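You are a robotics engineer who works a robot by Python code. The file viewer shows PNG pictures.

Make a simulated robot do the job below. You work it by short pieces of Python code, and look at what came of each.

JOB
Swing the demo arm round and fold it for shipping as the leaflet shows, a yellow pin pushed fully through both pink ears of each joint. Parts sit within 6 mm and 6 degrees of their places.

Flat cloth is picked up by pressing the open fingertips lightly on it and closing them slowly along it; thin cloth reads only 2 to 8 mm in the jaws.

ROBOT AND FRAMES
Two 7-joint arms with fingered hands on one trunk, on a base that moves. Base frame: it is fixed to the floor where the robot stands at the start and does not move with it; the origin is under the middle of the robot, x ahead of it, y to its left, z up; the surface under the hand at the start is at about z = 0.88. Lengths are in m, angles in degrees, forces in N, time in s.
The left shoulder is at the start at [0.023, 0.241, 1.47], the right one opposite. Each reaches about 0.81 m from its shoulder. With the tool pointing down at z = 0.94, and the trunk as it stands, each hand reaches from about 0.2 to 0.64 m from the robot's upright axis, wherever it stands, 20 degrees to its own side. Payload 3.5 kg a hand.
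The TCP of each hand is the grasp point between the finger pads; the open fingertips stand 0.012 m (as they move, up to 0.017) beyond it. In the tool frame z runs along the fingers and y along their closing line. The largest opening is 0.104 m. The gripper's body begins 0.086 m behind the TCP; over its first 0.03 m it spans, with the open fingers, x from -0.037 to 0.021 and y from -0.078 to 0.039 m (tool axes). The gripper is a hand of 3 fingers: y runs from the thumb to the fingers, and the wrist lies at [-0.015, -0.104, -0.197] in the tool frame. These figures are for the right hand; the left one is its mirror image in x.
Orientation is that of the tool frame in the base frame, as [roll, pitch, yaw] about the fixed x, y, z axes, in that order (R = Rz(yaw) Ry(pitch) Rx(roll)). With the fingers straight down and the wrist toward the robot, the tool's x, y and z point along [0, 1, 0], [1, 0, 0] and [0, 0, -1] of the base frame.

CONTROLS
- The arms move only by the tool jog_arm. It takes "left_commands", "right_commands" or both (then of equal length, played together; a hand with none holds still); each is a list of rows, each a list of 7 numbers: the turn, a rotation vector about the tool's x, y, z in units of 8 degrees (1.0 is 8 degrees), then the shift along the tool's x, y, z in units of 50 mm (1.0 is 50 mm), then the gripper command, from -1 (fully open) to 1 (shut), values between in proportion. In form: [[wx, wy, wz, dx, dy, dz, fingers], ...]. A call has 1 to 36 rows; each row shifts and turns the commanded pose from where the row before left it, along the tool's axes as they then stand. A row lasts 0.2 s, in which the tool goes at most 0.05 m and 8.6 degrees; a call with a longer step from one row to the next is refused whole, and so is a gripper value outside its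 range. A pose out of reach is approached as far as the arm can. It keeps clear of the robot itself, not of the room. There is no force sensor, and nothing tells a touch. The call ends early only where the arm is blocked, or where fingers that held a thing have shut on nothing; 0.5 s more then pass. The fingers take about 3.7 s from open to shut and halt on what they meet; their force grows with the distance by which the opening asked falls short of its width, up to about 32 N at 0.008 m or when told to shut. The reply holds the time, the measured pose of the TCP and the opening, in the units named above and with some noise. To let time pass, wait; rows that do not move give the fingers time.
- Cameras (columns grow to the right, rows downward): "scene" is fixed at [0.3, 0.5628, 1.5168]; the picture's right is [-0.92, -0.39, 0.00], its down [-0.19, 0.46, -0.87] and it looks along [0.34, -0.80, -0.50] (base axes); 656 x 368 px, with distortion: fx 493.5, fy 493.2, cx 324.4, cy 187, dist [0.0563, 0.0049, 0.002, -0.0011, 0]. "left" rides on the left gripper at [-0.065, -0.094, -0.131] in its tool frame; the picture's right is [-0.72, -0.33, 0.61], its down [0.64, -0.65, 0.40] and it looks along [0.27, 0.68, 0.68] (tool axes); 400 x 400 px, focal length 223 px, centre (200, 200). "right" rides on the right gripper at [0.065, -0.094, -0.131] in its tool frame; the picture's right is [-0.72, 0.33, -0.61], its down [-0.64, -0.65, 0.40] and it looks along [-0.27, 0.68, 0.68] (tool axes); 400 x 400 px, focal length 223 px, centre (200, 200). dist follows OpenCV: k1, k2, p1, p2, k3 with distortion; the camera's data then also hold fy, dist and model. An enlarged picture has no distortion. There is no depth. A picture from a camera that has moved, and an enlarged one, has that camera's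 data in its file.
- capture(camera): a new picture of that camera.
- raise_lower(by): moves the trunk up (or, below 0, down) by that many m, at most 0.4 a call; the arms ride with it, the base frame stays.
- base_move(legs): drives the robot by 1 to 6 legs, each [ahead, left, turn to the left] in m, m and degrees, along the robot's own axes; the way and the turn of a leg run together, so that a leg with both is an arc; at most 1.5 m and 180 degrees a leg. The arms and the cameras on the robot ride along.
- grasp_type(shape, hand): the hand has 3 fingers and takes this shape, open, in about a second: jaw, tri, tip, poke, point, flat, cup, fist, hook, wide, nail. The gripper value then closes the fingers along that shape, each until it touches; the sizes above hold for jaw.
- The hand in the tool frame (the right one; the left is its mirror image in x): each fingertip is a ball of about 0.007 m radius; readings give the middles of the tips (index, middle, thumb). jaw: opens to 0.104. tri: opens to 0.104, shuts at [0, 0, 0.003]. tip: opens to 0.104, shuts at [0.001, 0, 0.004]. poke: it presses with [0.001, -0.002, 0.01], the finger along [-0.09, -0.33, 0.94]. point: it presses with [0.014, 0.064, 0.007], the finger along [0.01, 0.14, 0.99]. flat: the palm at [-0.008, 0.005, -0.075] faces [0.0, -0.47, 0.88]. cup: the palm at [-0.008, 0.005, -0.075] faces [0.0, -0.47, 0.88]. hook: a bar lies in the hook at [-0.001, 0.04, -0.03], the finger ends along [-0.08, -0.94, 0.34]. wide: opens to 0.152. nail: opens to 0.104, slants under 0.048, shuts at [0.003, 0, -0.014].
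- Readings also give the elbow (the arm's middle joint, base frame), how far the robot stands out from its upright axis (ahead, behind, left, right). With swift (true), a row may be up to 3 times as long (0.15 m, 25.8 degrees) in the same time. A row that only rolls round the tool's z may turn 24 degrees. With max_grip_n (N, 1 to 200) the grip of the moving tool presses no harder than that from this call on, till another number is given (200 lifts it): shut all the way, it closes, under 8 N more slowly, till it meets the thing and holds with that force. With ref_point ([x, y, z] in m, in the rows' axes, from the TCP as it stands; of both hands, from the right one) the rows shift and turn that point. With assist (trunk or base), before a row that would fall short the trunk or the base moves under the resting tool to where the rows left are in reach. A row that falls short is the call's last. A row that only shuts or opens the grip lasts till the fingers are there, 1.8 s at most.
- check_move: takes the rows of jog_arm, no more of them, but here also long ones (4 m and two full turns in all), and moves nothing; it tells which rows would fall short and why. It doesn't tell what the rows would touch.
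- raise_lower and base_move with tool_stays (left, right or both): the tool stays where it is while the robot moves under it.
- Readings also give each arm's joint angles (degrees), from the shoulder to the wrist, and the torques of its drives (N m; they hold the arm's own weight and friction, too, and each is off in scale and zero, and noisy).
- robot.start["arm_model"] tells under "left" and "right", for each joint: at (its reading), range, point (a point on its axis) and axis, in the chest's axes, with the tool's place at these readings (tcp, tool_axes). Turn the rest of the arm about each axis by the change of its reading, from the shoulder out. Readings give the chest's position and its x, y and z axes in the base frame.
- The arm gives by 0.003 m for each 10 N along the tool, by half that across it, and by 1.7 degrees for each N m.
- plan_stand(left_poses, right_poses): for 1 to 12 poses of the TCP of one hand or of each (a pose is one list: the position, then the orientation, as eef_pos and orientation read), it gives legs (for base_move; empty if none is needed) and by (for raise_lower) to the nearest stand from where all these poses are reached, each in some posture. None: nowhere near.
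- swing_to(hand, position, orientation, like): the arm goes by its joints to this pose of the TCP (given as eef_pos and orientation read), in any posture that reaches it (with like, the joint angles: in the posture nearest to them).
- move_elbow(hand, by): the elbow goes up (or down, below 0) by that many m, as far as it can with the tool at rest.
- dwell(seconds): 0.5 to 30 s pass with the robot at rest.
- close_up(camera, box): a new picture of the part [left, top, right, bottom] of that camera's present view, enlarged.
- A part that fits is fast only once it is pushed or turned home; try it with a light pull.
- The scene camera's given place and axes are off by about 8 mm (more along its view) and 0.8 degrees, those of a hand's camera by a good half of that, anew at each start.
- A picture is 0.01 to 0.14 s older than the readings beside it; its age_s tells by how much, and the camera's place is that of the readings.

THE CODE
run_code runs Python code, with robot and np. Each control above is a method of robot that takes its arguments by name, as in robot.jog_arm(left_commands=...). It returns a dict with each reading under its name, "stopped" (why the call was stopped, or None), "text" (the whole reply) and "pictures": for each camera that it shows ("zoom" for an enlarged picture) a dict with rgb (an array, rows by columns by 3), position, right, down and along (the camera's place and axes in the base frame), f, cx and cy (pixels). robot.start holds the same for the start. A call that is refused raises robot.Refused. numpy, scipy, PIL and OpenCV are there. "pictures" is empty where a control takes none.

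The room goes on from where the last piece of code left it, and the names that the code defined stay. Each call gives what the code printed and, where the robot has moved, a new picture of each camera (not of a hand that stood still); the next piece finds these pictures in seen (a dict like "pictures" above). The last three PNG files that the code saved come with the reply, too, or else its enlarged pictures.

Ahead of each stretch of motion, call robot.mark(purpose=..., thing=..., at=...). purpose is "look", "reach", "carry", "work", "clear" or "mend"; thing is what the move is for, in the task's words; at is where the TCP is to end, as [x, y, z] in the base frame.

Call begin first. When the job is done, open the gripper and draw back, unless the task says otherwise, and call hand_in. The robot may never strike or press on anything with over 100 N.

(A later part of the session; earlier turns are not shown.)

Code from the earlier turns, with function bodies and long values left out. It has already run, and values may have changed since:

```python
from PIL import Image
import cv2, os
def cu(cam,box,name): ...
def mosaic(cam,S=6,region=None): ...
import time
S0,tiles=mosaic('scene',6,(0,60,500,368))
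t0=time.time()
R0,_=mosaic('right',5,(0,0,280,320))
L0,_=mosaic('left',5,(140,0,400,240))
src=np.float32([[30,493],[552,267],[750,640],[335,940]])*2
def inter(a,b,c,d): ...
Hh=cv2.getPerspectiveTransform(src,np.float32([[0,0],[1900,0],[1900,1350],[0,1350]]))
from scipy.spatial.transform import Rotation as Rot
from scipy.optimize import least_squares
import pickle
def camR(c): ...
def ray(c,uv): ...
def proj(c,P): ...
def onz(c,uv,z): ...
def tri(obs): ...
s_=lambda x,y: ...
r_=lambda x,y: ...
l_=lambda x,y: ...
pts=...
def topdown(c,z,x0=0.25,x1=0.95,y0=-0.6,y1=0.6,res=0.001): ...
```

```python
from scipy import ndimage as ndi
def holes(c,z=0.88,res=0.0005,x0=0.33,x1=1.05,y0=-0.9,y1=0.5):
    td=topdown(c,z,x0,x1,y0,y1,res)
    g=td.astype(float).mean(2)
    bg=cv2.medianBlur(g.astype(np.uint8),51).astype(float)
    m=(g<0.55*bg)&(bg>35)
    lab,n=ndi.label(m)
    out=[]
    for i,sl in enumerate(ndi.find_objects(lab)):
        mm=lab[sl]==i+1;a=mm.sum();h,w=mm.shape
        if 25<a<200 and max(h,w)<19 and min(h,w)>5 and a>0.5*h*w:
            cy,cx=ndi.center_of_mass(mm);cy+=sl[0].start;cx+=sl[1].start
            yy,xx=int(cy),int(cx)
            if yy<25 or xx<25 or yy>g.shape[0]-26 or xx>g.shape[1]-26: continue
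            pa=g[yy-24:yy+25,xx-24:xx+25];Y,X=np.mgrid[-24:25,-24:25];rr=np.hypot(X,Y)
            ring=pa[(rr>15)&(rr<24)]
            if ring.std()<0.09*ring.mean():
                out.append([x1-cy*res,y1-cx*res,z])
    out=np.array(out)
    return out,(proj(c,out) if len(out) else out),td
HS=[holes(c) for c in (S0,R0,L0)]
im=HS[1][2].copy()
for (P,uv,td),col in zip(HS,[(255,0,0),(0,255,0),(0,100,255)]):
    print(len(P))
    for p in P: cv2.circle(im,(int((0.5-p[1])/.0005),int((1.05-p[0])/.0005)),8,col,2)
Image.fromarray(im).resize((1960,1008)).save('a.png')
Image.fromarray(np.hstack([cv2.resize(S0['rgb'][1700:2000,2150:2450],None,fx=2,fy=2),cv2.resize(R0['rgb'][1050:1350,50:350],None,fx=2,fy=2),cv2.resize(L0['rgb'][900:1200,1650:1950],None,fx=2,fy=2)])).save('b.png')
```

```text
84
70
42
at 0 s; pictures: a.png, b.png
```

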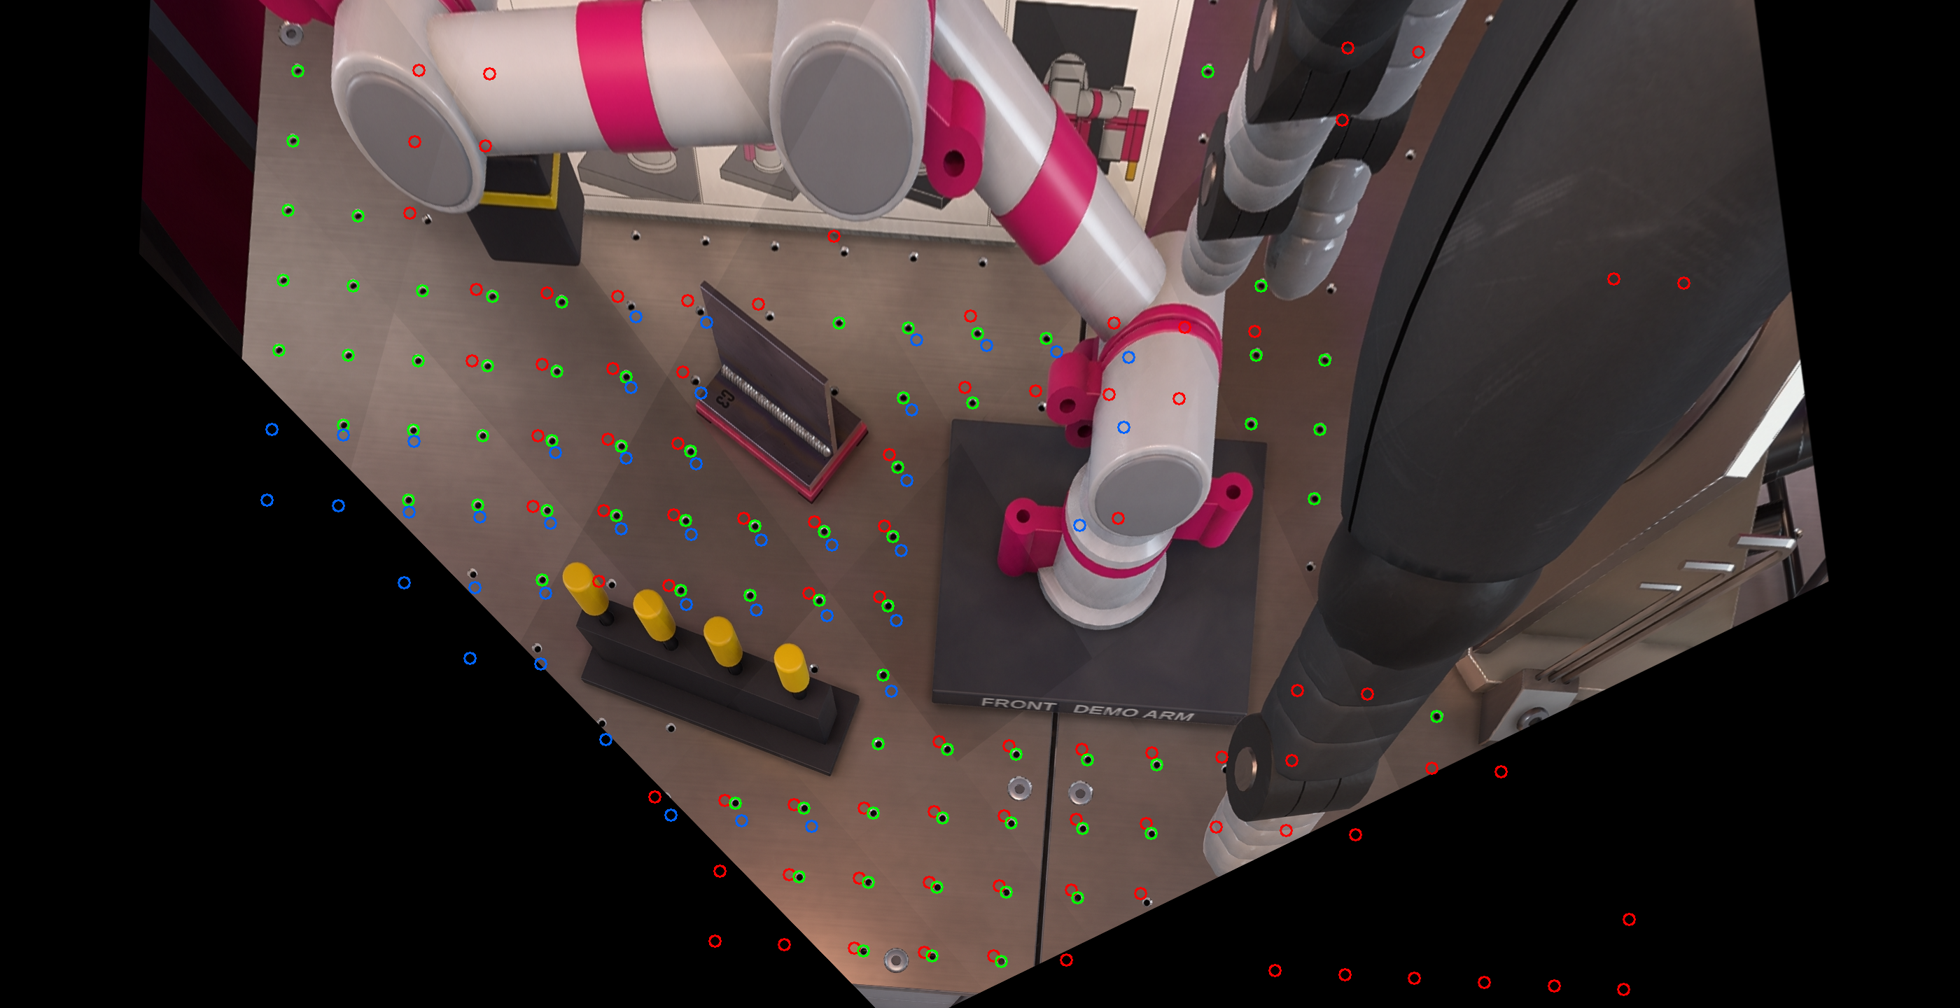

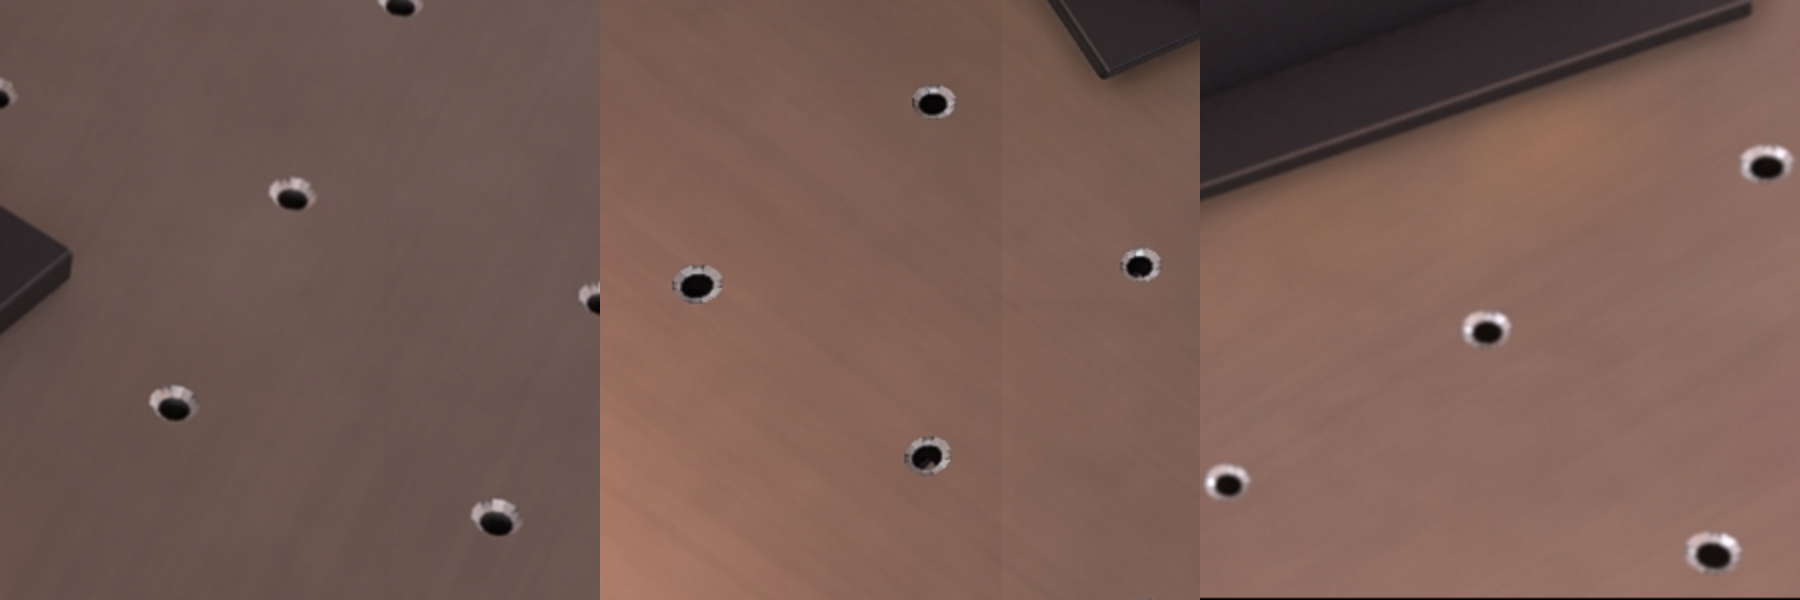

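```python
def corr(c,x):
    R=camR(c); d=dict(c); d['position']=c['position']+R@x[:3]; R2=R@Rot.from_rotvec(x[3:6]).as_matrix()
    d['right'],d['down'],d['along']=R2.T; return d
def gridP(g,ij):
    a=g[3];ex=np.array([np.cos(a),np.sin(a),0]);ey=np.array([-np.sin(a),np.cos(a),0])
    return np.array(g[:3])+0.05*(ij[:,:1]*ex+ij[:,1:2]*ey)
def gridIJ(g,P):
    a=g[3];ex=np.array([np.cos(a),np.sin(a),0]);ey=np.array([-np.sin(a),np.cos(a),0])
    q=np.stack([(P-g[:3])@ex,(P-g[:3])@ey],1)/0.05; return np.round(q),np.abs(q-np.round(q)).max(1)
g0=np.array([1.05-605/1400,0.5-888/1400,0.88,np.radians(-4.2)])
OBS=[]
for k,(c,(P,uv,_)) in enumerate(zip((S0,R0,L0),HS)):
    off=[np.array([.008,.007,0]),np.zeros(3),np.array([-.009,-.005,0])][k]
    ij,e=gridIJ(g0,P-off);ok=e<0.3
    OBS.append((k,{a:b for a,b in c.items() if a!='rgb'},ij[ok],uv[ok]))
def calres(x):
    g=x[:4];r=[]
    for k,c,ij,uv in OBS:
        r.append((proj(corr(c,x[4+6*k:10+6*k]),gridP(g,ij))-uv).ravel()/1.0)
    for k in range(3):
        s=1 if k==0 else 0.55
        r.append(x[4+6*k:7+6*k]/(np.array([0.005,0.005,0.008])*s));r.append(x[7+6*k:10+6*k]/(np.radians(0.5)*s))
    return np.concatenate(r)
sol=least_squares(calres,np.r_[g0,np.zeros(18)],loss='soft_l1',f_scale=2,x_scale=0.01)
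X=sol.x;G=X[:4];print(G,np.degrees(G[3]))
CAL={n:X[4+6*k:10+6*k] for k,n in enumerate(['scene','right','left'])}
for n,v in CAL.items(): print(n,v[:3]*1000,np.degrees(v[3:]))
for k,c,ij,uv in OBS:
    e=np.linalg.norm(proj(corr(c,X[4+6*k:10+6*k]),gridP(G,ij))-uv,axis=1);print(len(e),np.median(e),e.max())
Sc,Rc,Lc=corr(S0,CAL['scene']),corr(R0,CAL['right']),corr(L0,CAL['left'])
mp={id(S0):Sc,id(R0):Rc,id(L0):Lc}
PT={}
for k,v in pts.items():
    PT[k],e=tri([(mp[id(c)],uv) for c,uv in v]);print(k,PT[k],e)
```

```text
[ 0.6122 -0.1358  0.8779 -0.0683] -3.9107667969389923
scene [-5.5009 -6.6912  9.0585] [-0.4866  1.0621 -0.2962]
right [ 0.3314  4.5264 -6.2448] [ 0.0479 -0.0711 -0.3022]
left [-1.9946  1.3269 10.2369] [-0.0536  0.1369 -0.4335]
83 0.846325487325656 2.5740586499620797
70 0.7633826790622047 3.1233327238598045
41 0.42179969322064104 3.3037502217193624
pin1 [0.5721 0.0461 0.9672] [0.9 0.6 0.3]
pin2 [0.5566 0.0042 0.9668] [0.8 0.7 0.5]
pin3 [ 0.5407 -0.0376  0.9666] [0.5 0.4 0.5]
pin4 [ 0.5252 -0.0794  0.9668] [0.7 0.2 0.6]
wr_short [0.6621 0.061  1.1573] [0.6 0.7 0.2]
wr_long [0.683  0.0817 1.1286] [0.7 0.9 0.5]
el_long [ 0.6664 -0.1554  1.1726] [0.2 0.2]
el_short [ 0.6421 -0.1684  1.1083] [0.3 0.3]
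sh_short [ 0.6424 -0.2371  1.004 ] [0.3 0.5 0.3]
sh_long [ 0.6606 -0.2552  0.9673] [0.4 0.3 0.1]
base_fix [ 0.6307 -0.2225  0.9397] [0.2 0.2 0.4]
wr_cap [0.6383 0.0392 1.117 ] [1.  0.8 0.2]
el_cap [ 0.6221 -0.1284  1.132 ] [0.9 0.7 0.4]
plateBL [ 0.7273 -0.1807  0.898 ] [0.7 0.2 0.8]
plateFL [ 0.5395 -0.1673  0.9006] [0.1 0.1]
at 0 s; pictures: none, as the robot has not moved
```

```python
def crop(c,box,s=2,name=None,step=50,img=None):
    x0,y0,x1,y1=[int(v) for v in box]
    src=c['rgb'] if img is None else img
    M=np.array([[s,0,-x0*s],[0,s,-y0*s]],float)
    im=cv2.warpAffine(src,M,(int((x1-x0)*s),int((y1-y0)*s)),flags=cv2.INTER_CUBIC)
    if step:
      for x in range((x0//step+1)*step,x1,step):
        cv2.line(im,(int((x-x0)*s),0),(int((x-x0)*s),8),(0,255,0),1);cv2.putText(im,str(x),(int((x-x0)*s)-15,20),0,0.4,(0,255,0),1)
      for y in range((y0//step+1)*step,y1,step):
        cv2.line(im,(0,int((y-y0)*s)),(8,int((y-y0)*s)),(0,255,0),1);cv2.putText(im,str(y),(10,int((y-y0)*s)+4),0,0.4,(0,255,0),1)
    if name: Image.fromarray(im).save(name)
    return im
crop(Sc,(1000,660,2400,1660),1.4,'a.png',100)
crop(Rc,(650,850,1100,1250),3,'b.png')
# other landmarks
for nm,uv in {'posn_topL':(1028,303),'posn_base':(1160,553),'posn_base2':(1235,557),'posn_baseL':(968,497),'leaf_BL':(335,940),'tablefront':(1395,835),'cablehole':(1403,605)}.items():
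    print(nm,onz(Sc,(2*uv[0],2*uv[1]),0.879))
print(tri([(Sc,(60,986)),(Rc,(848,-3)),(Lc,(740,335))]),tri([(Sc,(1104,534)),(Rc,(1329,583))]))
r=robot.close_up(camera='right',box=[180,250,330,400]);Image.fromarray(r['pictures']['zoom']['rgb']).resize((1000,1000)).save('c.png');RZ=corr(r['pictures']['zoom'],CAL['right'])
```

```text
posn_topL [ 0.8979 -1.0774  0.879 ]
posn_base [ 0.5759 -0.5445  0.879 ]
posn_base2 [ 0.5141 -0.564   0.879 ]
posn_baseL [ 0.769  -0.5737  0.879 ]
leaf_BL [0.8958 0.0985 0.879 ]
tablefront [ 0.3303 -0.2467  0.879 ]
cablehole [ 0.3678 -0.5419  0.879 ]
(array([1.0377, 0.0948, 1.1446]), array([0.7, 0.7, 0.3])) (array([ 1.0066, -0.3207,  1.1461]), array([0.7, 0.7]))
at 0 s; pictures: a.png, b.png, c.png
```

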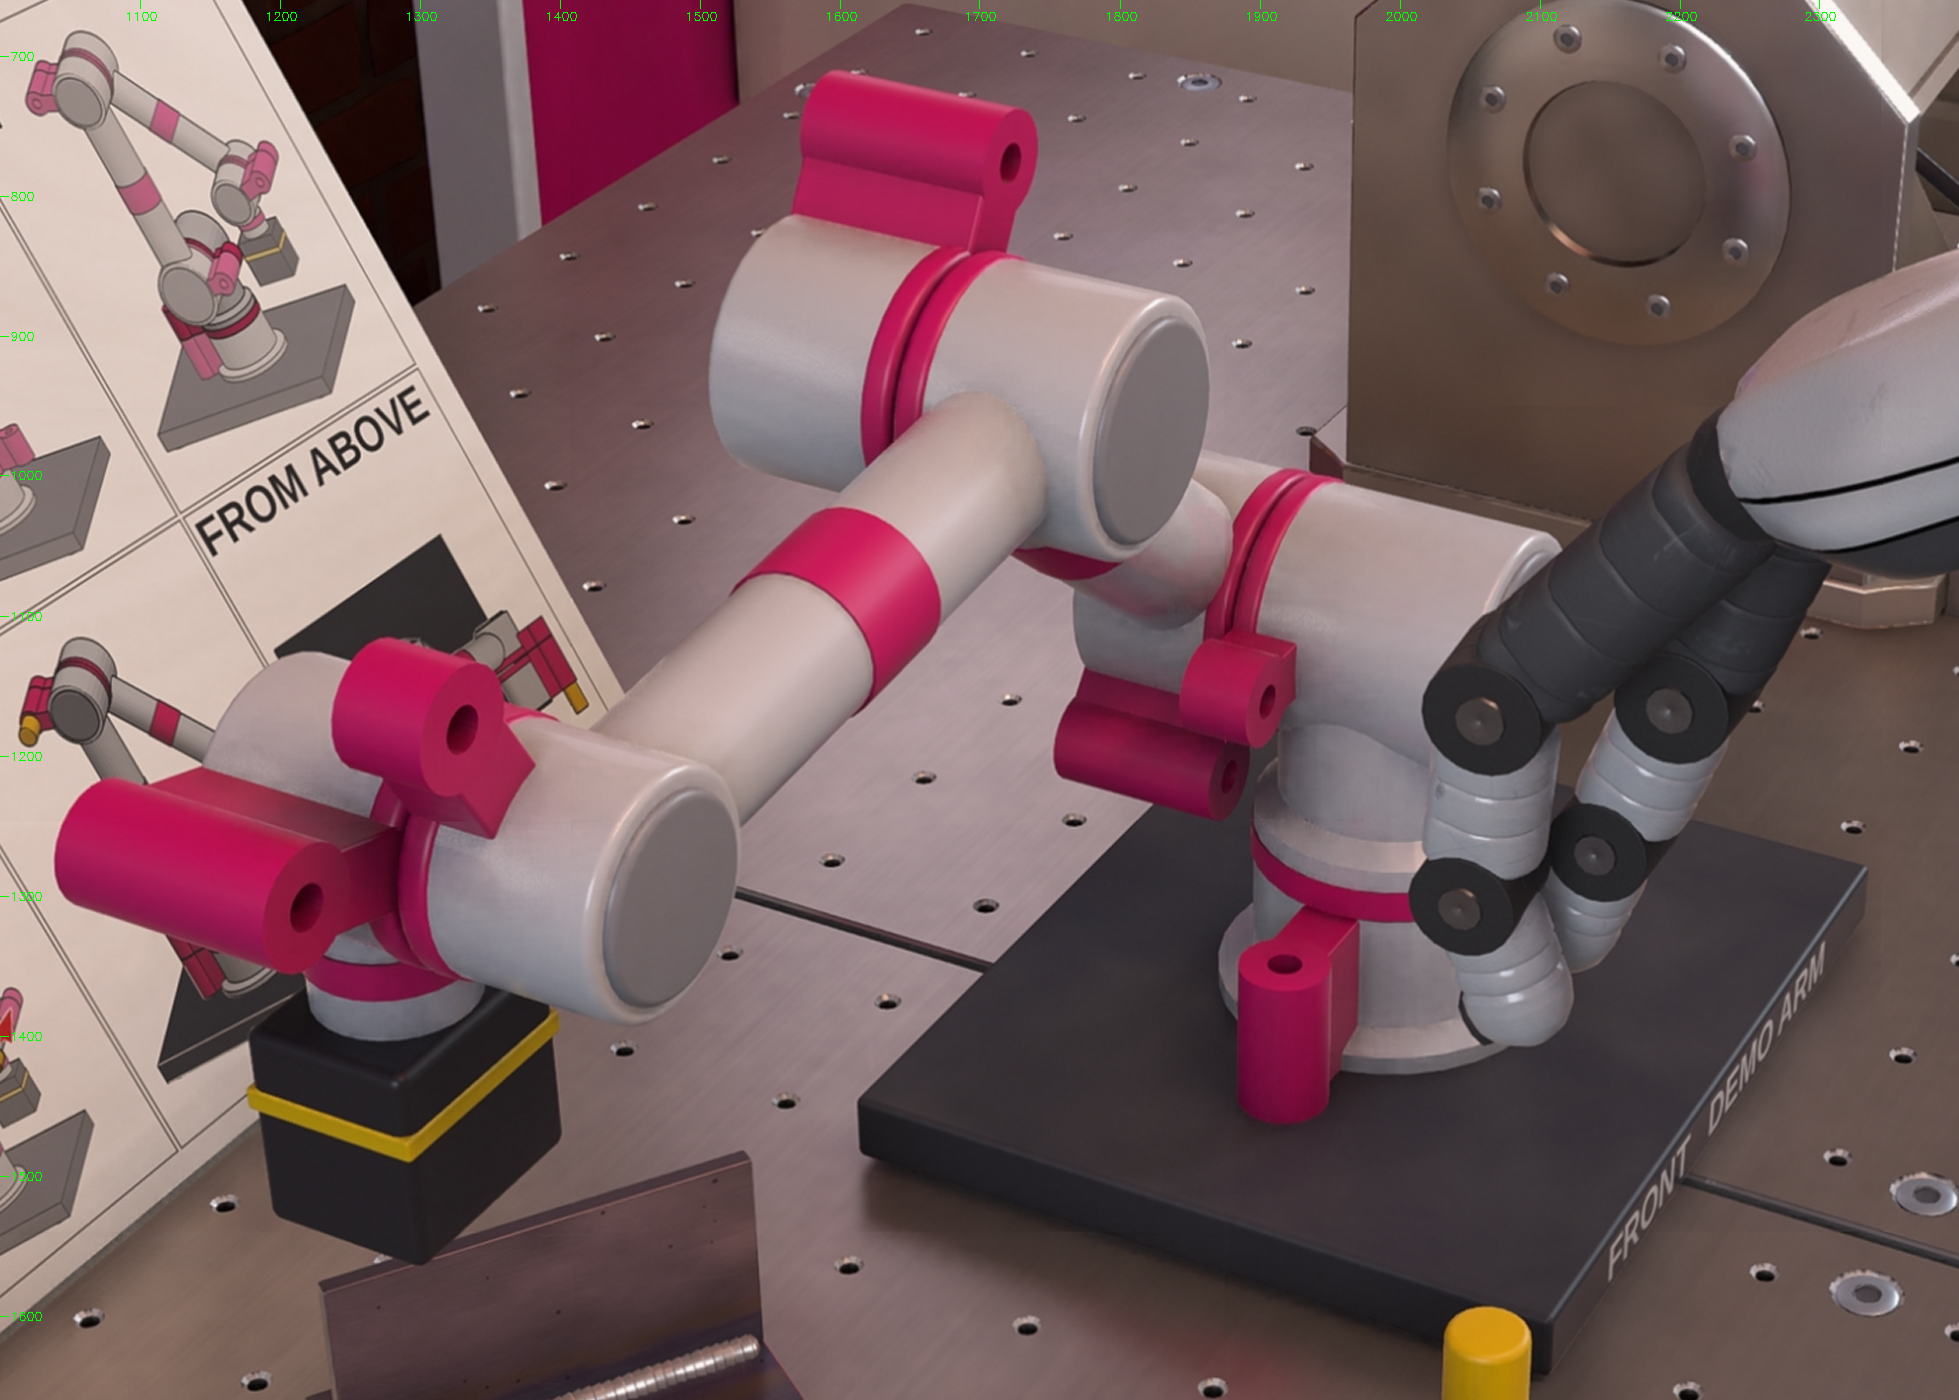

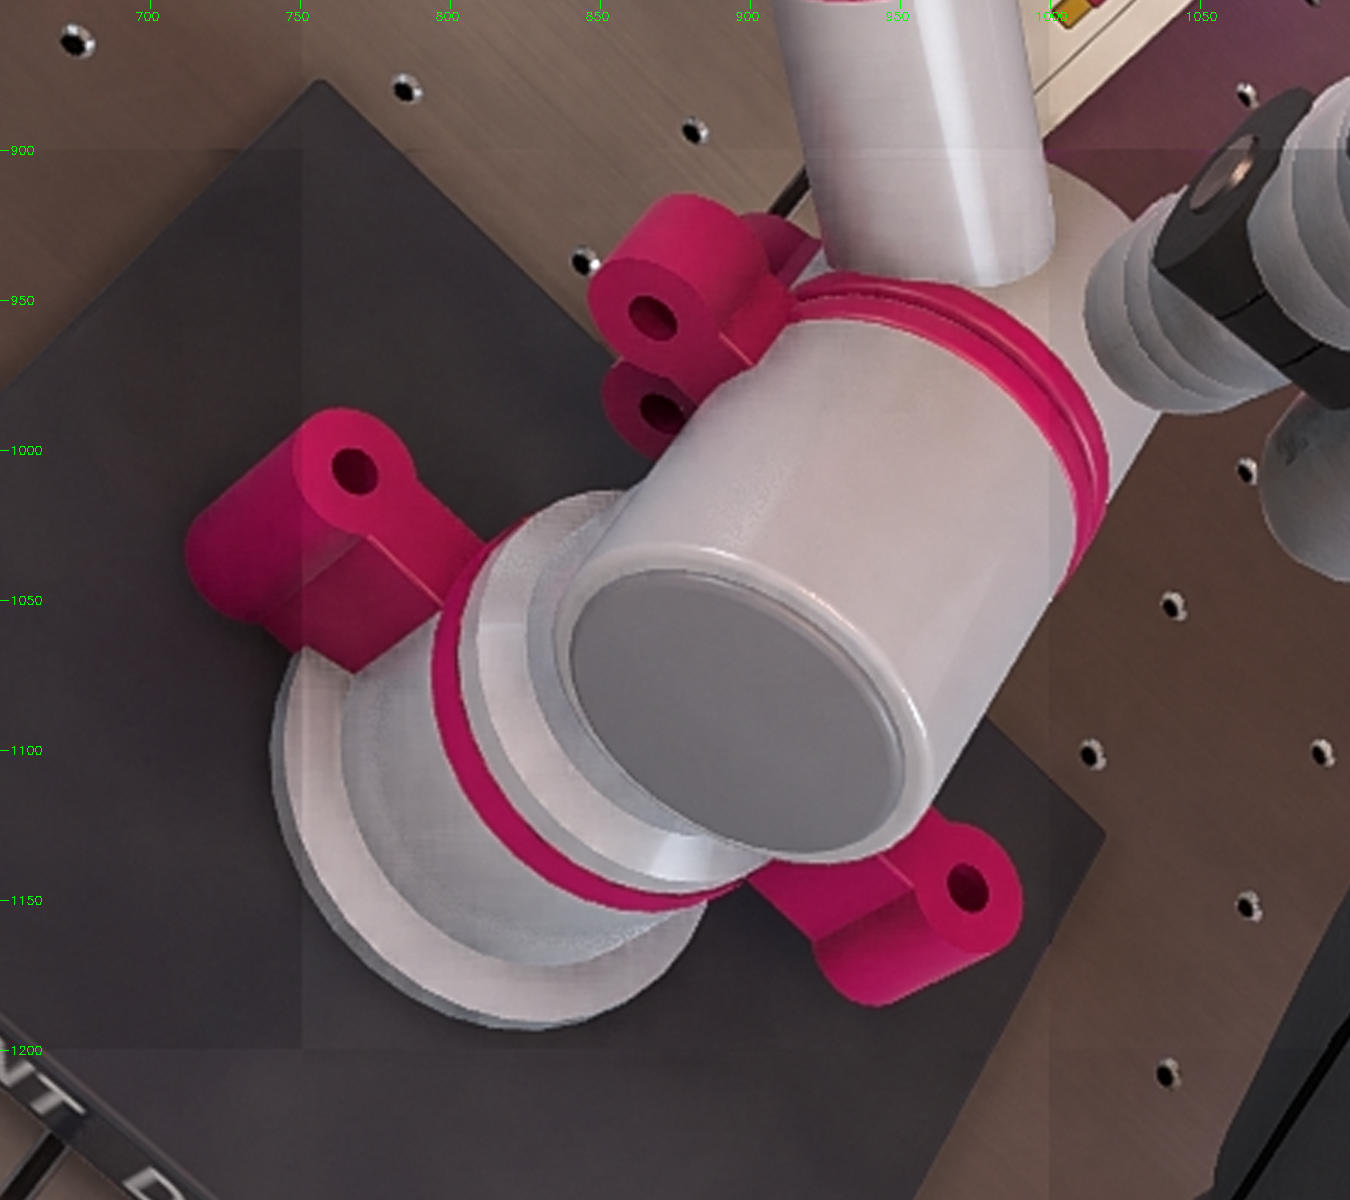

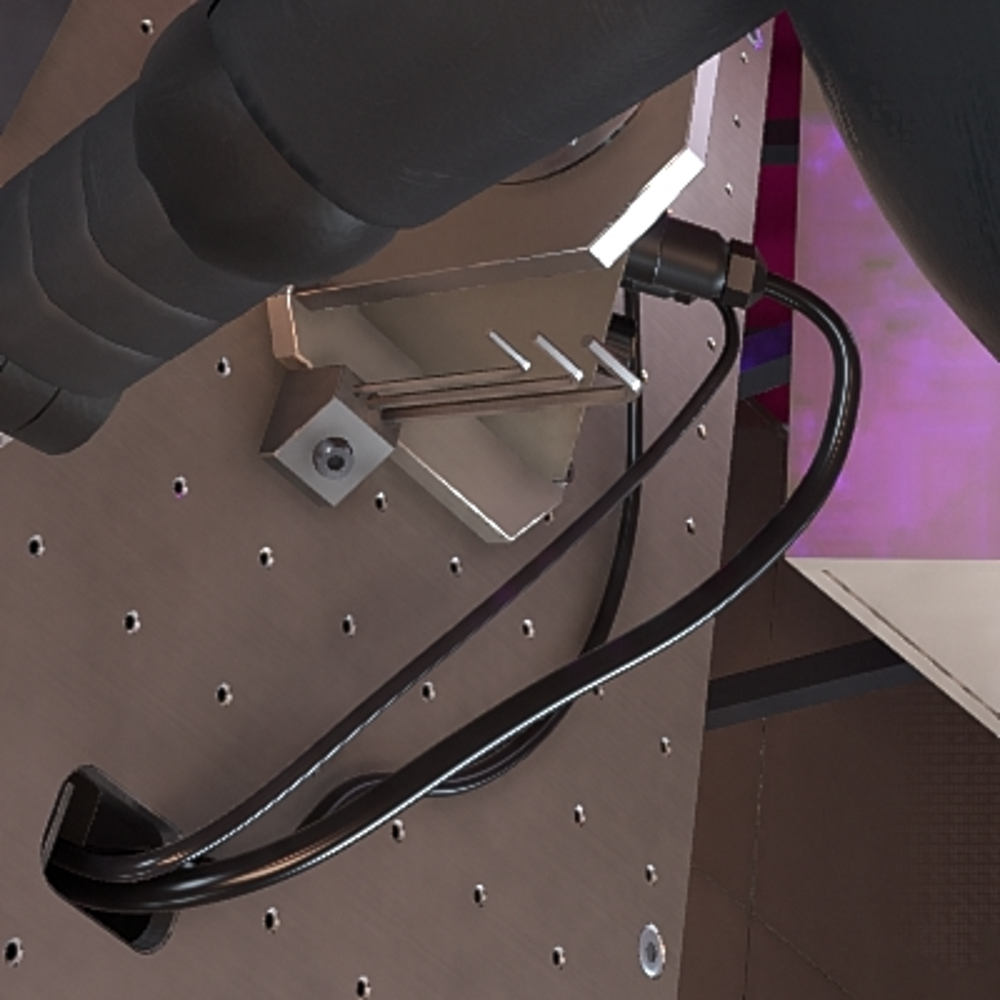

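```python
Z=np.array([0,0,1.])
D=dict(bx=.627,by=-.279,psi=86.5,psi0=86,a2=40,a3=-5,a4=-90, zs=1.004,L1=.2,L2=.17,
 rb=.056,zb0=.903,zb1=.940,zb2=.941,zb3=.970,re=.0115,rh=.0045,
 Rs=.031,Re=.029,Rw=.026,ws0=.030,ws1=-.030,ws2=-.075,we0=.013,we1=-.031,we2=-.075,ww0=.009,ww1=-.031,ww2=-.070,
 wu=-.053,wf=-.010,ru=.019,rf=.017,
 es=.043,ee=.047,ew=.047,sS0=-.013,sS1=-.030,sL0=-.032,sL1=-.075,eS0=-.009,eS1=-.030,eL0=-.032,eL1=-.075,wS0=-.013,wS1=-.030,wL0=-.032,wL1=-.072,
 asS=0,asL=-90,aeL=85,aeS=-145,awS=66,awL=105,cs=.026,ce=.025,cw=.022)
def frames(D):
    ps=np.radians(D['psi']);u=np.array([np.cos(ps),np.sin(ps),0]);w=np.cross(Z,u)
    d=lambda a:np.cos(np.radians(a))*u+np.sin(np.radians(a))*Z
    B=np.array([D['bx'],D['by'],0]);S=B+Z*D['zs'];E=S+D['L1']*d(D['a2']);W=E+D['L2']*d(D['a3'])
    return u,w,d,B,S,E,W
def cyls(D):
    u,w,d,B,S,E,W=frames(D);C={}
    p0=np.radians(D['psi0']);u0=np.array([np.cos(p0),np.sin(p0),0])
    C['bF']=(B+u0*D['rb']+Z*D['zb1'],B+u0*D['rb']+Z*D['zb0'],D['re'])
    C['bM']=(B-u*D['rb']+Z*D['zb3'],B-u*D['rb']+Z*D['zb2'],D['re'])
    for n,c,r,a in [('sS',S,'es',D['asS']),('sL',S,'es',D['a2']+D['asL']),('eL',E,'ee',D['a2']+D['aeL']),('eS',E,'ee',D['a3']+D['aeS']),('wS',W,'ew',D['a3']+D['awS']),('wL',W,'ew',D['a4']+D['awL'])]:
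        q=c+D[r]*d(a);C[n]=(q+w*D[n+'0'],q+w*D[n+'1'],D['re'])
    C['S']=(S+w*D['ws0'],S+w*D['ws2'],D['Rs']);C['E']=(E+w*D['we0'],E+w*D['we2'],D['Re']);C['W']=(W+w*D['ww0'],W+w*D['ww2'],D['Rw'])
    C['U']=(S+w*D['wu'],E+w*D['wu'],D['ru']);C['F']=(E+w*D['wf'],W+w*D['wf'],D['rf'])
    C['ped']=(B+Z*.9,B+Z*.955,.036);C['neck']=(B+Z*.955,B+Z*1.0,.03);C['flange']=(B+Z*.898,B+Z*.904,.044)
    C['tneck']=(W+w*D.get('wt',-.052),W+w*D.get('wt',-.052)+.045*d(D['a4']),.017)
    return C
def hitcyl(o,dirs,c):
    a,b,r=c;ax=b-a;L=np.linalg.norm(ax);ax=ax/L
    oc=o-a;oz=oc@ax;dz=dirs@ax;op=oc-oz*ax;dp=dirs-dz[:,None]*ax
    A=(dp**2).sum(1)+1e-12;Bq=dp@op;Cq=op@op-r*r;disc=Bq**2-A*Cq
    sq=np.sqrt(np.maximum(disc,0));t0=(-Bq-sq)/A;t1=(-Bq+sq)/A
    dz=np.where(np.abs(dz)<1e-9,1e-9,dz);s0=-oz/dz;s1=(L-oz)/dz
    lo=np.maximum(t0,np.minimum(s0,s1));hi=np.minimum(t1,np.maximum(s0,s1))
    return np.where((disc>0)&(lo<hi)&(hi>0),lo,np.inf)
def circ(c,ax,r,n=36):
    ax=ax/np.linalg.norm(ax);e1=np.cross(ax,[0.3,0.2,0.93]);e1/=np.linalg.norm(e1);e2=np.cross(ax,e1)
    t=np.linspace(0,2*np.pi,n,endpoint=False)[:,None]
    return c+r*(np.cos(t)*e1+np.sin(t)*e2),-np.sin(t)*e1+np.cos(t)*e2
def sil(o,c,n=10,m=0.1):
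    a,b,r=c;ax=(b-a)/np.linalg.norm(b-a);v=o-a;v=v-(v@ax)*ax;dd=np.linalg.norm(v);v/=dd;s=np.cross(ax,v)
    ca=min(r/dd,1);sa=np.sqrt(1-ca*ca);t=np.linspace(m,1-m,n)[:,None]
    P=np.vstack([a+t*(b-a)+r*(ca*v+k*sa*s) for k in(1,-1)]);return P,np.tile(ax,(2*n,1))
EARS=['bF','bM','sS','sL','eL','eS','wS','wL']
def edges(D,o):
    C=cyls(D);u,w,d,B,S,E,W=frames(D);out=[]
    for n in EARS:
        a,b,r=C[n]
        out+=[circ(a,b-a,r,24),circ(b,b-a,r,24),circ(a,b-a,D['rh'],24),circ(b,b-a,D['rh'],24),sil(o,C[n],6)]
    for n in 'SEWUF': out.append(sil(o,C[n],20))
    for c,k in((S,'s'),(E,'e'),(W,'w')):
        out.append(circ(c+w*(D['w'+k+'0']+.002),w,D['c'+k],36))
        out.append(circ(c+w*(D['w'+k+'2']+.001),w,D['R'+k]-.0005,24))
    return np.vstack([p for p,t in out]),np.vstack([t for p,t in out])
def visible(C,o,P,eps=0.0012):
    v=P-o;L=np.linalg.norm(v,axis=1);v=v/L[:,None];ok=np.ones(len(P),bool)
    for a,b,r in C.values():
        ax=(b-a)/np.linalg.norm(b-a)
        ok&=hitcyl(o,v,(a+ax*.0002,b-ax*.0002,r-.0006))>L-eps
    return ok
def overlay(c,D,img=None,col=(0,255,0),edgef=None,C=None):
    img=c['rgb'].copy() if img is None else img
    P,T=(edgef or edges)(D,c['position']);ok=visible(C or cyls(D),c['position'],P)&((P-c['position'])@c['along']>0.01)
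    for p in proj(c,P[ok]):
        if np.abs(p).max()<1e4: cv2.circle(img,(int(round(p[0])),int(round(p[1]))),1,col,-1)
    return img
def match(c,P,T,rng):
    if 'sm' not in c: c['sm']=cv2.GaussianBlur(c['rgb'],(0,0),0.8).astype(np.float32)
    uv=proj(c,P);t=proj(c,P+T*1e-4)-uv;t/=np.linalg.norm(t,axis=1)[:,None]+1e-12;n=np.stack([-t[:,1],t[:,0]],1)
    s=np.arange(-rng-1,rng+1.01,0.5);q=(uv[:,None]+s[None,:,None]*n[:,None]).astype(np.float32)
    pr=cv2.remap(c['sm'],q[...,0],q[...,1],cv2.INTER_LINEAR)
    g=np.linalg.norm(pr[:,4:]-pr[:,:-4],axis=2);ss=s[2:-2]
    pk=np.zeros_like(g,bool);pk[:,1:-1]=(g[:,1:-1]>=g[:,2:])&(g[:,1:-1]>=g[:,:-2])
    sc=np.minimum(g,60)*pk*np.exp(-0.5*(ss/(rng*0.8))**2);k=sc.argmax(1);gm=(g*pk)[np.arange(len(k)),k]
    ok=(gm>9)&(pr.sum(2).min(1)>0.5)
    return uv+ss[k][:,None]*n,n,ok
def fit(D,cams,keys,rngs=(14,10,7,5,3,3),edgef=None,cylf=None,verbose=True,prior=(0.004,4.)):
    D=dict(D);edgef=edgef or edges;cylf=cylf or cyls
    sc=np.array([prior[1] if (k[0]=='a' or k.startswith('psi')) else prior[0] for k in keys]);x00=np.array([D[k] for k in keys])
    for rng in rngs:
        M=[]
        for c in cams:
            P,T=edgef(D,c['position']);ok=visible(cylf(D),c['position'],P)&((P-c['position'])@c['along']>0.01);q,n,o2=match(c,P,T,rng);M.append((q,n,ok&o2))
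        def res(x):
            DD=dict(D);DD.update(zip(keys,x*sc));r=[]
            for c,(q,n,ok) in zip(cams,M):
                P,_=edgef(DD,c['position']);r.append(((proj(c,P[ok])-q[ok])*n[ok]).sum(1))
            return np.concatenate(r+[x-x00/sc])
        s=least_squares(res,np.array([D[k] for k in keys])/sc,loss='cauchy',f_scale=max(rng/4,1),max_nfev=8)
        D.update(zip(keys,s.x*sc))
    if verbose: print(len(s.fun),'med',np.median(np.abs(s.fun)).round(2),{k:round(float(D[k]),4) for k in keys})
    return D
# first: hand-picked points
PP=[(Sc,'wS',(1330,1180.7)),(Sc,'wL',(1218.6,1307.9)),(Sc,'eL',(1721.4,775.7)),(Sc,'sS',(1905.7,1161.4)),(Sc,'sL',(1877,1214.3)),(Sc,'bF',(1917.9,1347.9)),(Sc,'W',(1481.4,1301.4)),(Sc,'E',(1822.9,967.1)),
(Rc,'bF',(768,1007)),(Rc,'bM',(972.3,1146)),(Rc,'sS',(867.3,956)),(Rc,'sL',(870.7,987.3)),(Rc,'S',(895,1087)),(Rc,'wS',(448,92)),(Rc,'wL',(413,114)),(Rc,'eL',(977,567)),(Rc,'eS',(881,725)),(Rc,'W',(422,273)),(Rc,'E',(808,635)),
(Lc,'wS',(968,508)),(Lc,'wL',(960,586)),(Lc,'sS',(1905,183)),(Lc,'sL',(1913,226)),(Lc,'bF',(1906,377)),(Lc,'W',(1113,571))]
ks=['bx','by','psi','psi0','a2','a3','zs','L1','L2','rb','zb1','zb3','ws0','we0','ww0','es','ee','ew','sS0','sL0','eS0','eL0','wS0','wL0','asS','asL','aeL','aeS','awS','awL']
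sc=np.array([8. if (k[0]=='a' or k.startswith('psi')) else .006 for k in ks]);x0=np.array([D[k] for k in ks])/sc
def rr(x):
    DD=dict(D);DD.update(zip(ks,x*sc));C=cyls(DD);w=frames(DD)[1]
    return np.concatenate([proj(c,C[n][0]+(w*.002 if len(n)==1 else 0))-uv for c,n,uv in PP]+[x-x0])
s=least_squares(rr,x0);D.update(zip(ks,s.x*sc));print(np.abs(s.fun).max(),{k:round(float(D[k]),4) for k in ks})
D1=fit(D,[Sc,Rc,Lc],[k for k in D if k not in('a4','ws1','we1','ww1')],rngs=(10,8,6,4,3,3))
crop(Sc,(1000,660,2200,1500),1.5,'a.png',100,overlay(Sc,D1));crop(Rc,(330,20,1100,1250),1.4,'b.png',100,overlay(Rc,D1))
```

```text
2.068354023726556 {'bx': 0.6262, 'by': -0.2824, 'psi': 86.1817, 'psi0': 85.5355, 'a2': 39.9854, 'a3': -5.3073, 'zs': 1.0034, 'L1': 0.2004, 'L2': 0.1688, 'rb': 0.0596, 'zb1': 0.9393, 'zb3': 0.9702, 'ws0': 0.031, 'we0': 0.0124, 'ww0': 0.0078, 'es': 0.0464, 'ee': 0.0471, 'ew': 0.0469, 'sS0': -0.0127, 'sL0': -0.032, 'eS0': -0.0126, 'eL0': -0.0319, 'wS0': -0.0131, 'wL0': -0.0321, 'asS': 0.9152, 'asL': -90.0223, 'aeL': 80.8919, 'aeS': -139.7851, 'awS': 65.1827, 'awL': 104.8653}
1847 med 0.48 {'bx': 0.6273, 'by': -0.2828, 'psi': 86.0539, 'psi0': 86.2879, 'a2': 39.8904, 'a3': -5.225, 'zs': 1.0037, 'L1': 0.1997, 'L2': 0.1694, 'rb': 0.0599, 'zb0': 0.8991, 'zb1': 0.939, 'zb2': 0.939, 'zb3': 0.9692, 're': 0.0115, 'rh': 0.0042, 'Rs': 0.032, 'Re': 0.0279, 'Rw': 0.024, 'ws0': 0.033, 'ws2': -0.0749, 'we0': 0.0136, 'we2': -0.0747, 'ww0': 0.0091, 'ww2': -0.0744, 'wu': -0.052, 'wf': -0.0094, 'ru': 0.0189, 'rf': 0.016, 'es': 0.0469, 'ee': 0.0469, 'ew': 0.0471, 'sS0': -0.0116, 'sS1': -0.0296, 'sL0': -0.0308, 'sL1': -0.0748, 'eS0': -0.0109, 'eS1': -0.0285, 'eL0': -0.0304, 'eL1': -0.0745, 'wS0': -0.0112, 'wS1': -0.0292, 'wL0': -0.0302, 'wL1': -0.0743, 'asS': 0.1704, 'asL': -90.224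, 'aeL': 79.9338, 'aeS': -139.6379, 'awS': 65.0274, 'awL': 104.9174, 'cs': 0.0281, 'ce': 0.0239, 'cw': 0.023}
at 0 s; pictures: a.png, b.png
```

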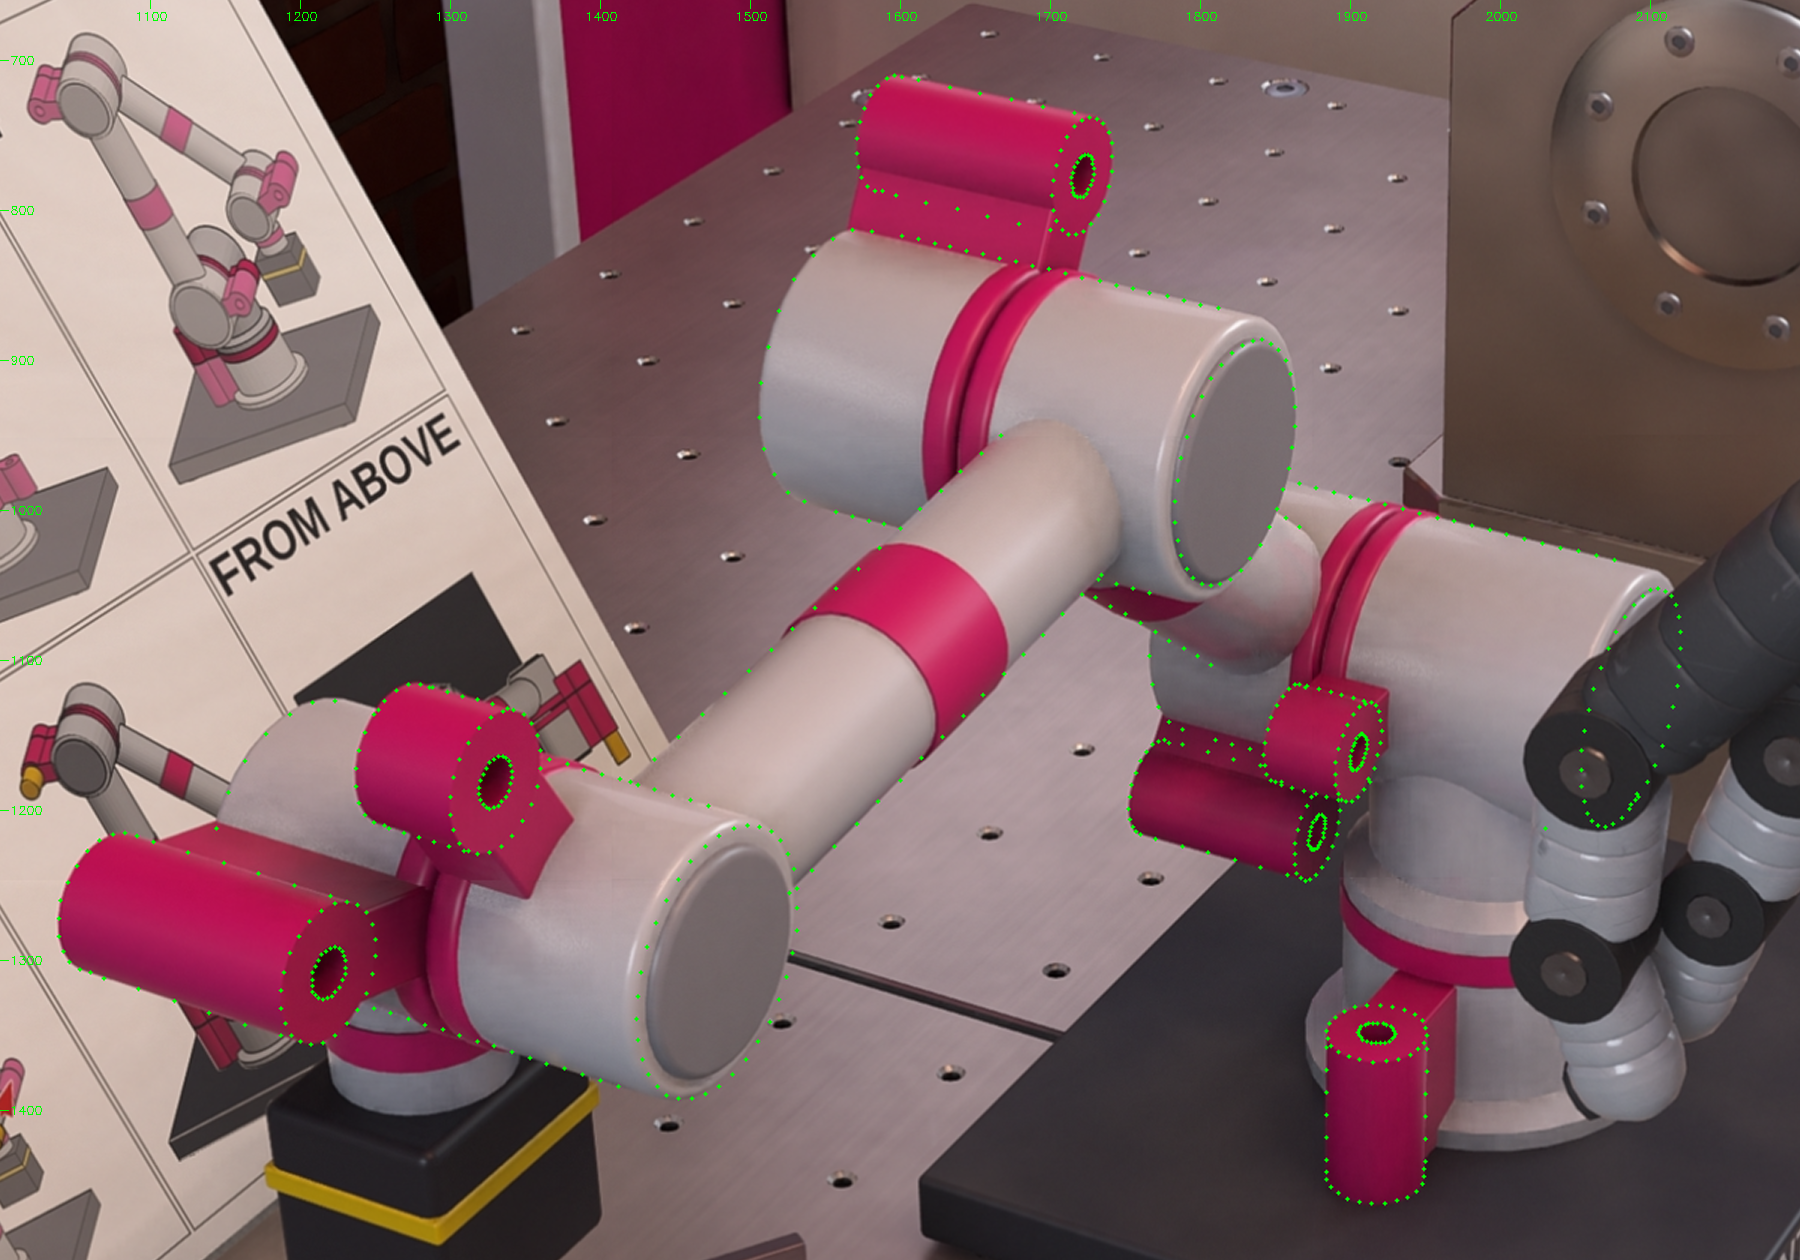

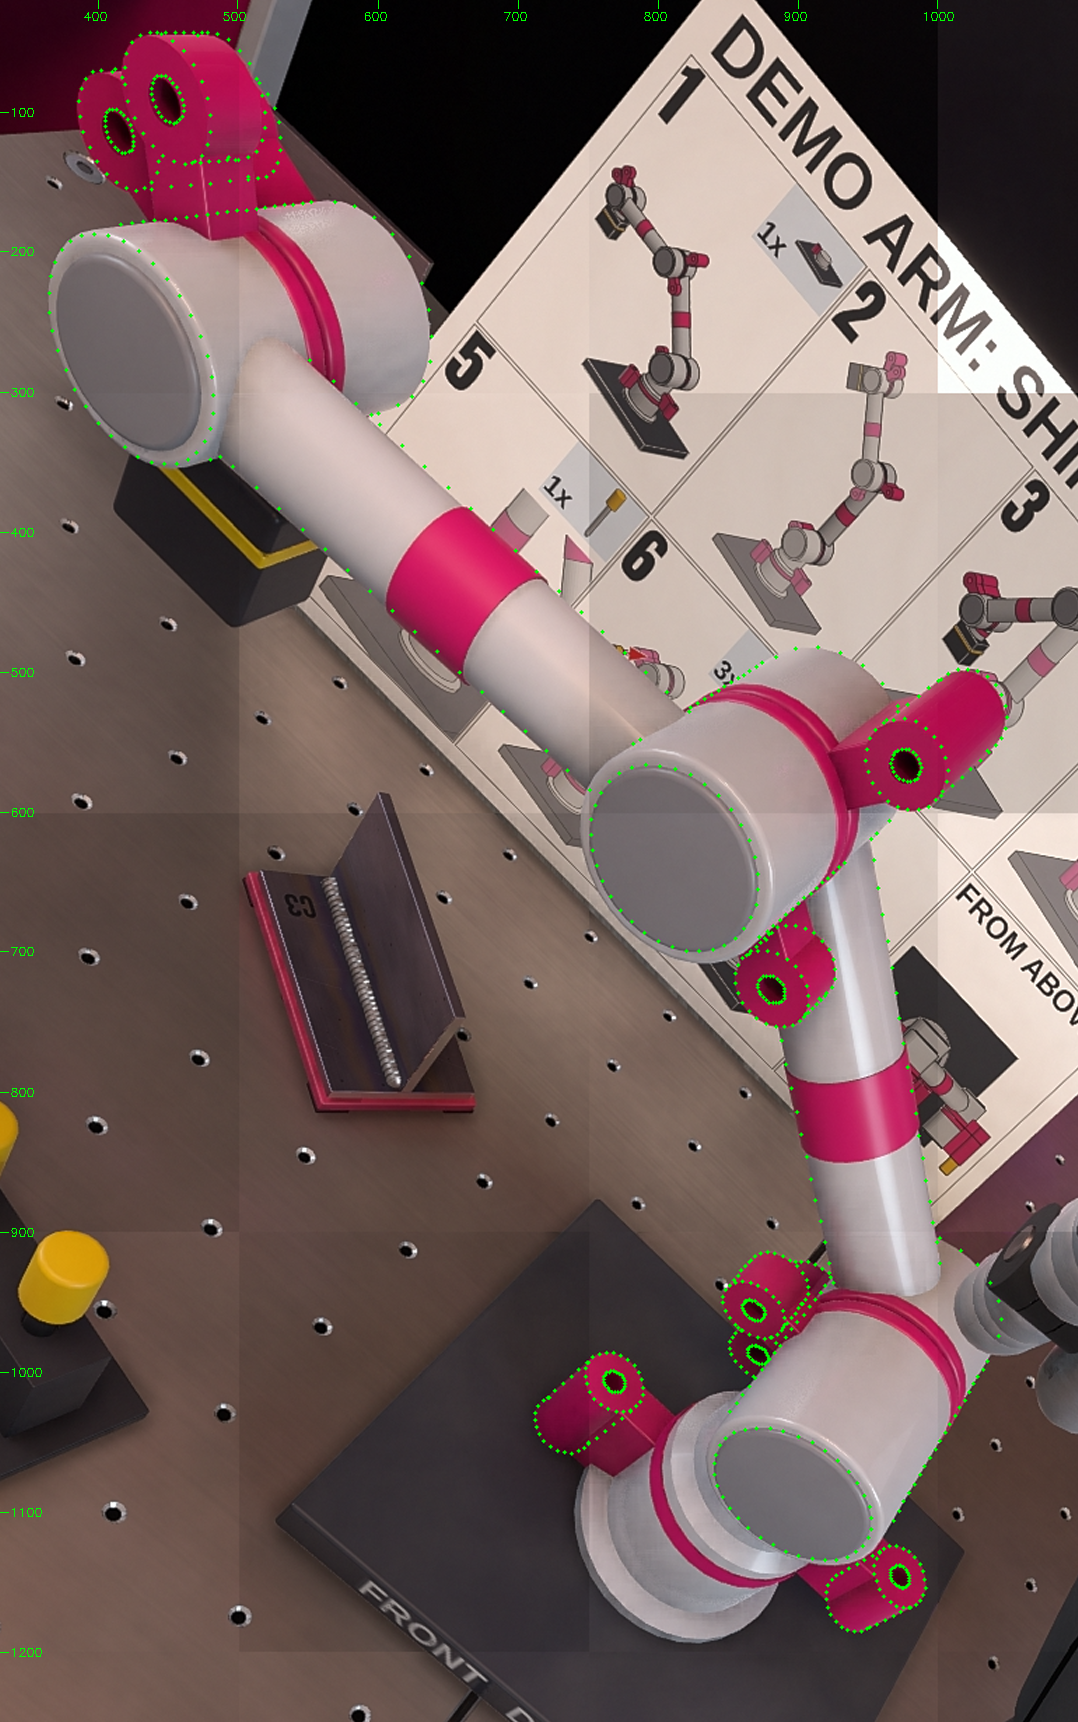

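```python
D=dict(D1);D.update(L1=.2,L2=.17,rb=.06,es=.047,ee=.047,ew=.047,asS=0,asL=-90,aeL=80,aeS=-140,awS=65,awL=105,cw=.020,ce=.024,cs=.028,Rs=.032,Re=.028,Rw=.024,ru=.019,rf=.016,ww0=.0085)
D=fit(D,[Sc,Rc,Lc],['bx','by','psi','psi0','a2','a3','a4','zs','ww0','cw'],rngs=(5,3,3))
crop(Sc,(1560,1540,2220,2200),2,'a.png')
crop(Sc,(1980,500,3000,1560),1.3,'b.png',100)
crop(Rc,(30,580,460,1100),2.5,'c.png')
st=robot.start
def pose(r,h): return np.array(r[h+'_eef_pos']),Rot.from_euler('xyz',r[h+'_orientation'],degrees=True).as_matrix()
def onplane(c,uv,p,n):
    d=ray(c,uv);return c['position']+d*((p-c['position'])@n)/(d@n)
pl,Rl=pose(st,'left')
for nm,uv,x in [('mid tip',(1041,686),.0114),('mid dip',(1021,654),.024),('mid pip',(1028,586),.027),('mid mcp',(1125,500),.018),('idx dip',(1069,636),.002),('idx pip',(1096,584),.0),('th tip',(1372,745),0),('th ip',(1354,693),.011),('th 2',(1345,600),0),('th base',(1325,520),0),('wrist top',(1385,285),.015),('wrist bot',(1450,485),.015),('back',(1250,400),.008),('palm',(1230,520),.008)]:
    print(nm,(onplane(Sc,(2*uv[0],2*uv[1]),pl+Rl[:,0]*x,Rl[:,0])-pl)@Rl)
u,w,d,B,S,E,W=frames(D)
A=np.array([u,w,Z])
for nm,o in {'blk bot near +u':[(Sc,(1000+428/1.4,660+1263/1.4)),(Rc,(412,385)),(Lc,(1143,690))],'blk bot near -u':[(Sc,(1000+561/1.4,660+1138/1.4)),(Rc,(498,468)),(Lc,(1226,617))]}.items():
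    P,e=tri(o);print(nm,A@(P-W),e)
print(A@(onz(Sc,(1000+274/1.4,660+1212/1.4),P[2])-W))
print('top',A@(onplane(Sc,(1000+400/1.4,660+1085/1.4),P,w)-W))
print(tri([(Sc,(2*1184,2*372)),(RZ,(600*.4,258*.4))]),tri([(Sc,(2*1145,2*322)),(RZ,(692*.4,157*.4))]))
```

```text
1777 med 0.5 {'bx': 0.6274, 'by': -0.2831, 'psi': 86.1211, 'psi0': 86.3487, 'a2': 39.8967, 'a3': -5.1087, 'a4': -89.9369, 'zs': 1.0036, 'ww0': 0.0092, 'cw': 0.0204}
mid tip [0.0114 0.0598 0.0016]
mid dip [ 0.024   0.0635 -0.0192]
mid pip [ 0.027   0.0608 -0.0494]
mid mcp [ 0.018   0.0316 -0.0843]
idx dip [ 0.002   0.0531 -0.0163]
idx pip [ 0.      0.0448 -0.0392]
th tip [-0.     -0.0577  0.001 ]
th ip [ 0.011  -0.0497 -0.0258]
th 2 [-0.     -0.0409 -0.0537]
th base [-0.     -0.0305 -0.0816]
wrist top [ 0.015  -0.0391 -0.167 ]
wrist bot [ 0.015  -0.067  -0.1089]
back [ 0.008  -0.0034 -0.1221]
palm [ 0.008  -0.0014 -0.0792]
blk bot near +u [ 0.0203 -0.0351 -0.0827] [0.1 0.3 0.4]
blk bot near -u [-0.0228 -0.0362 -0.083 ] [0.4 0.2 0.3]
[ 0.0209 -0.07   -0.083 ]
top [ 0.0207 -0.0362 -0.0424]
(array([ 0.571 , -0.5513,  1.047 ]), array([0.1, 0.1])) (array([ 0.6062, -0.5518,  1.0829]), array([1.5, 1.5]))
at 0 s; pictures: a.png, b.png, c.png
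```

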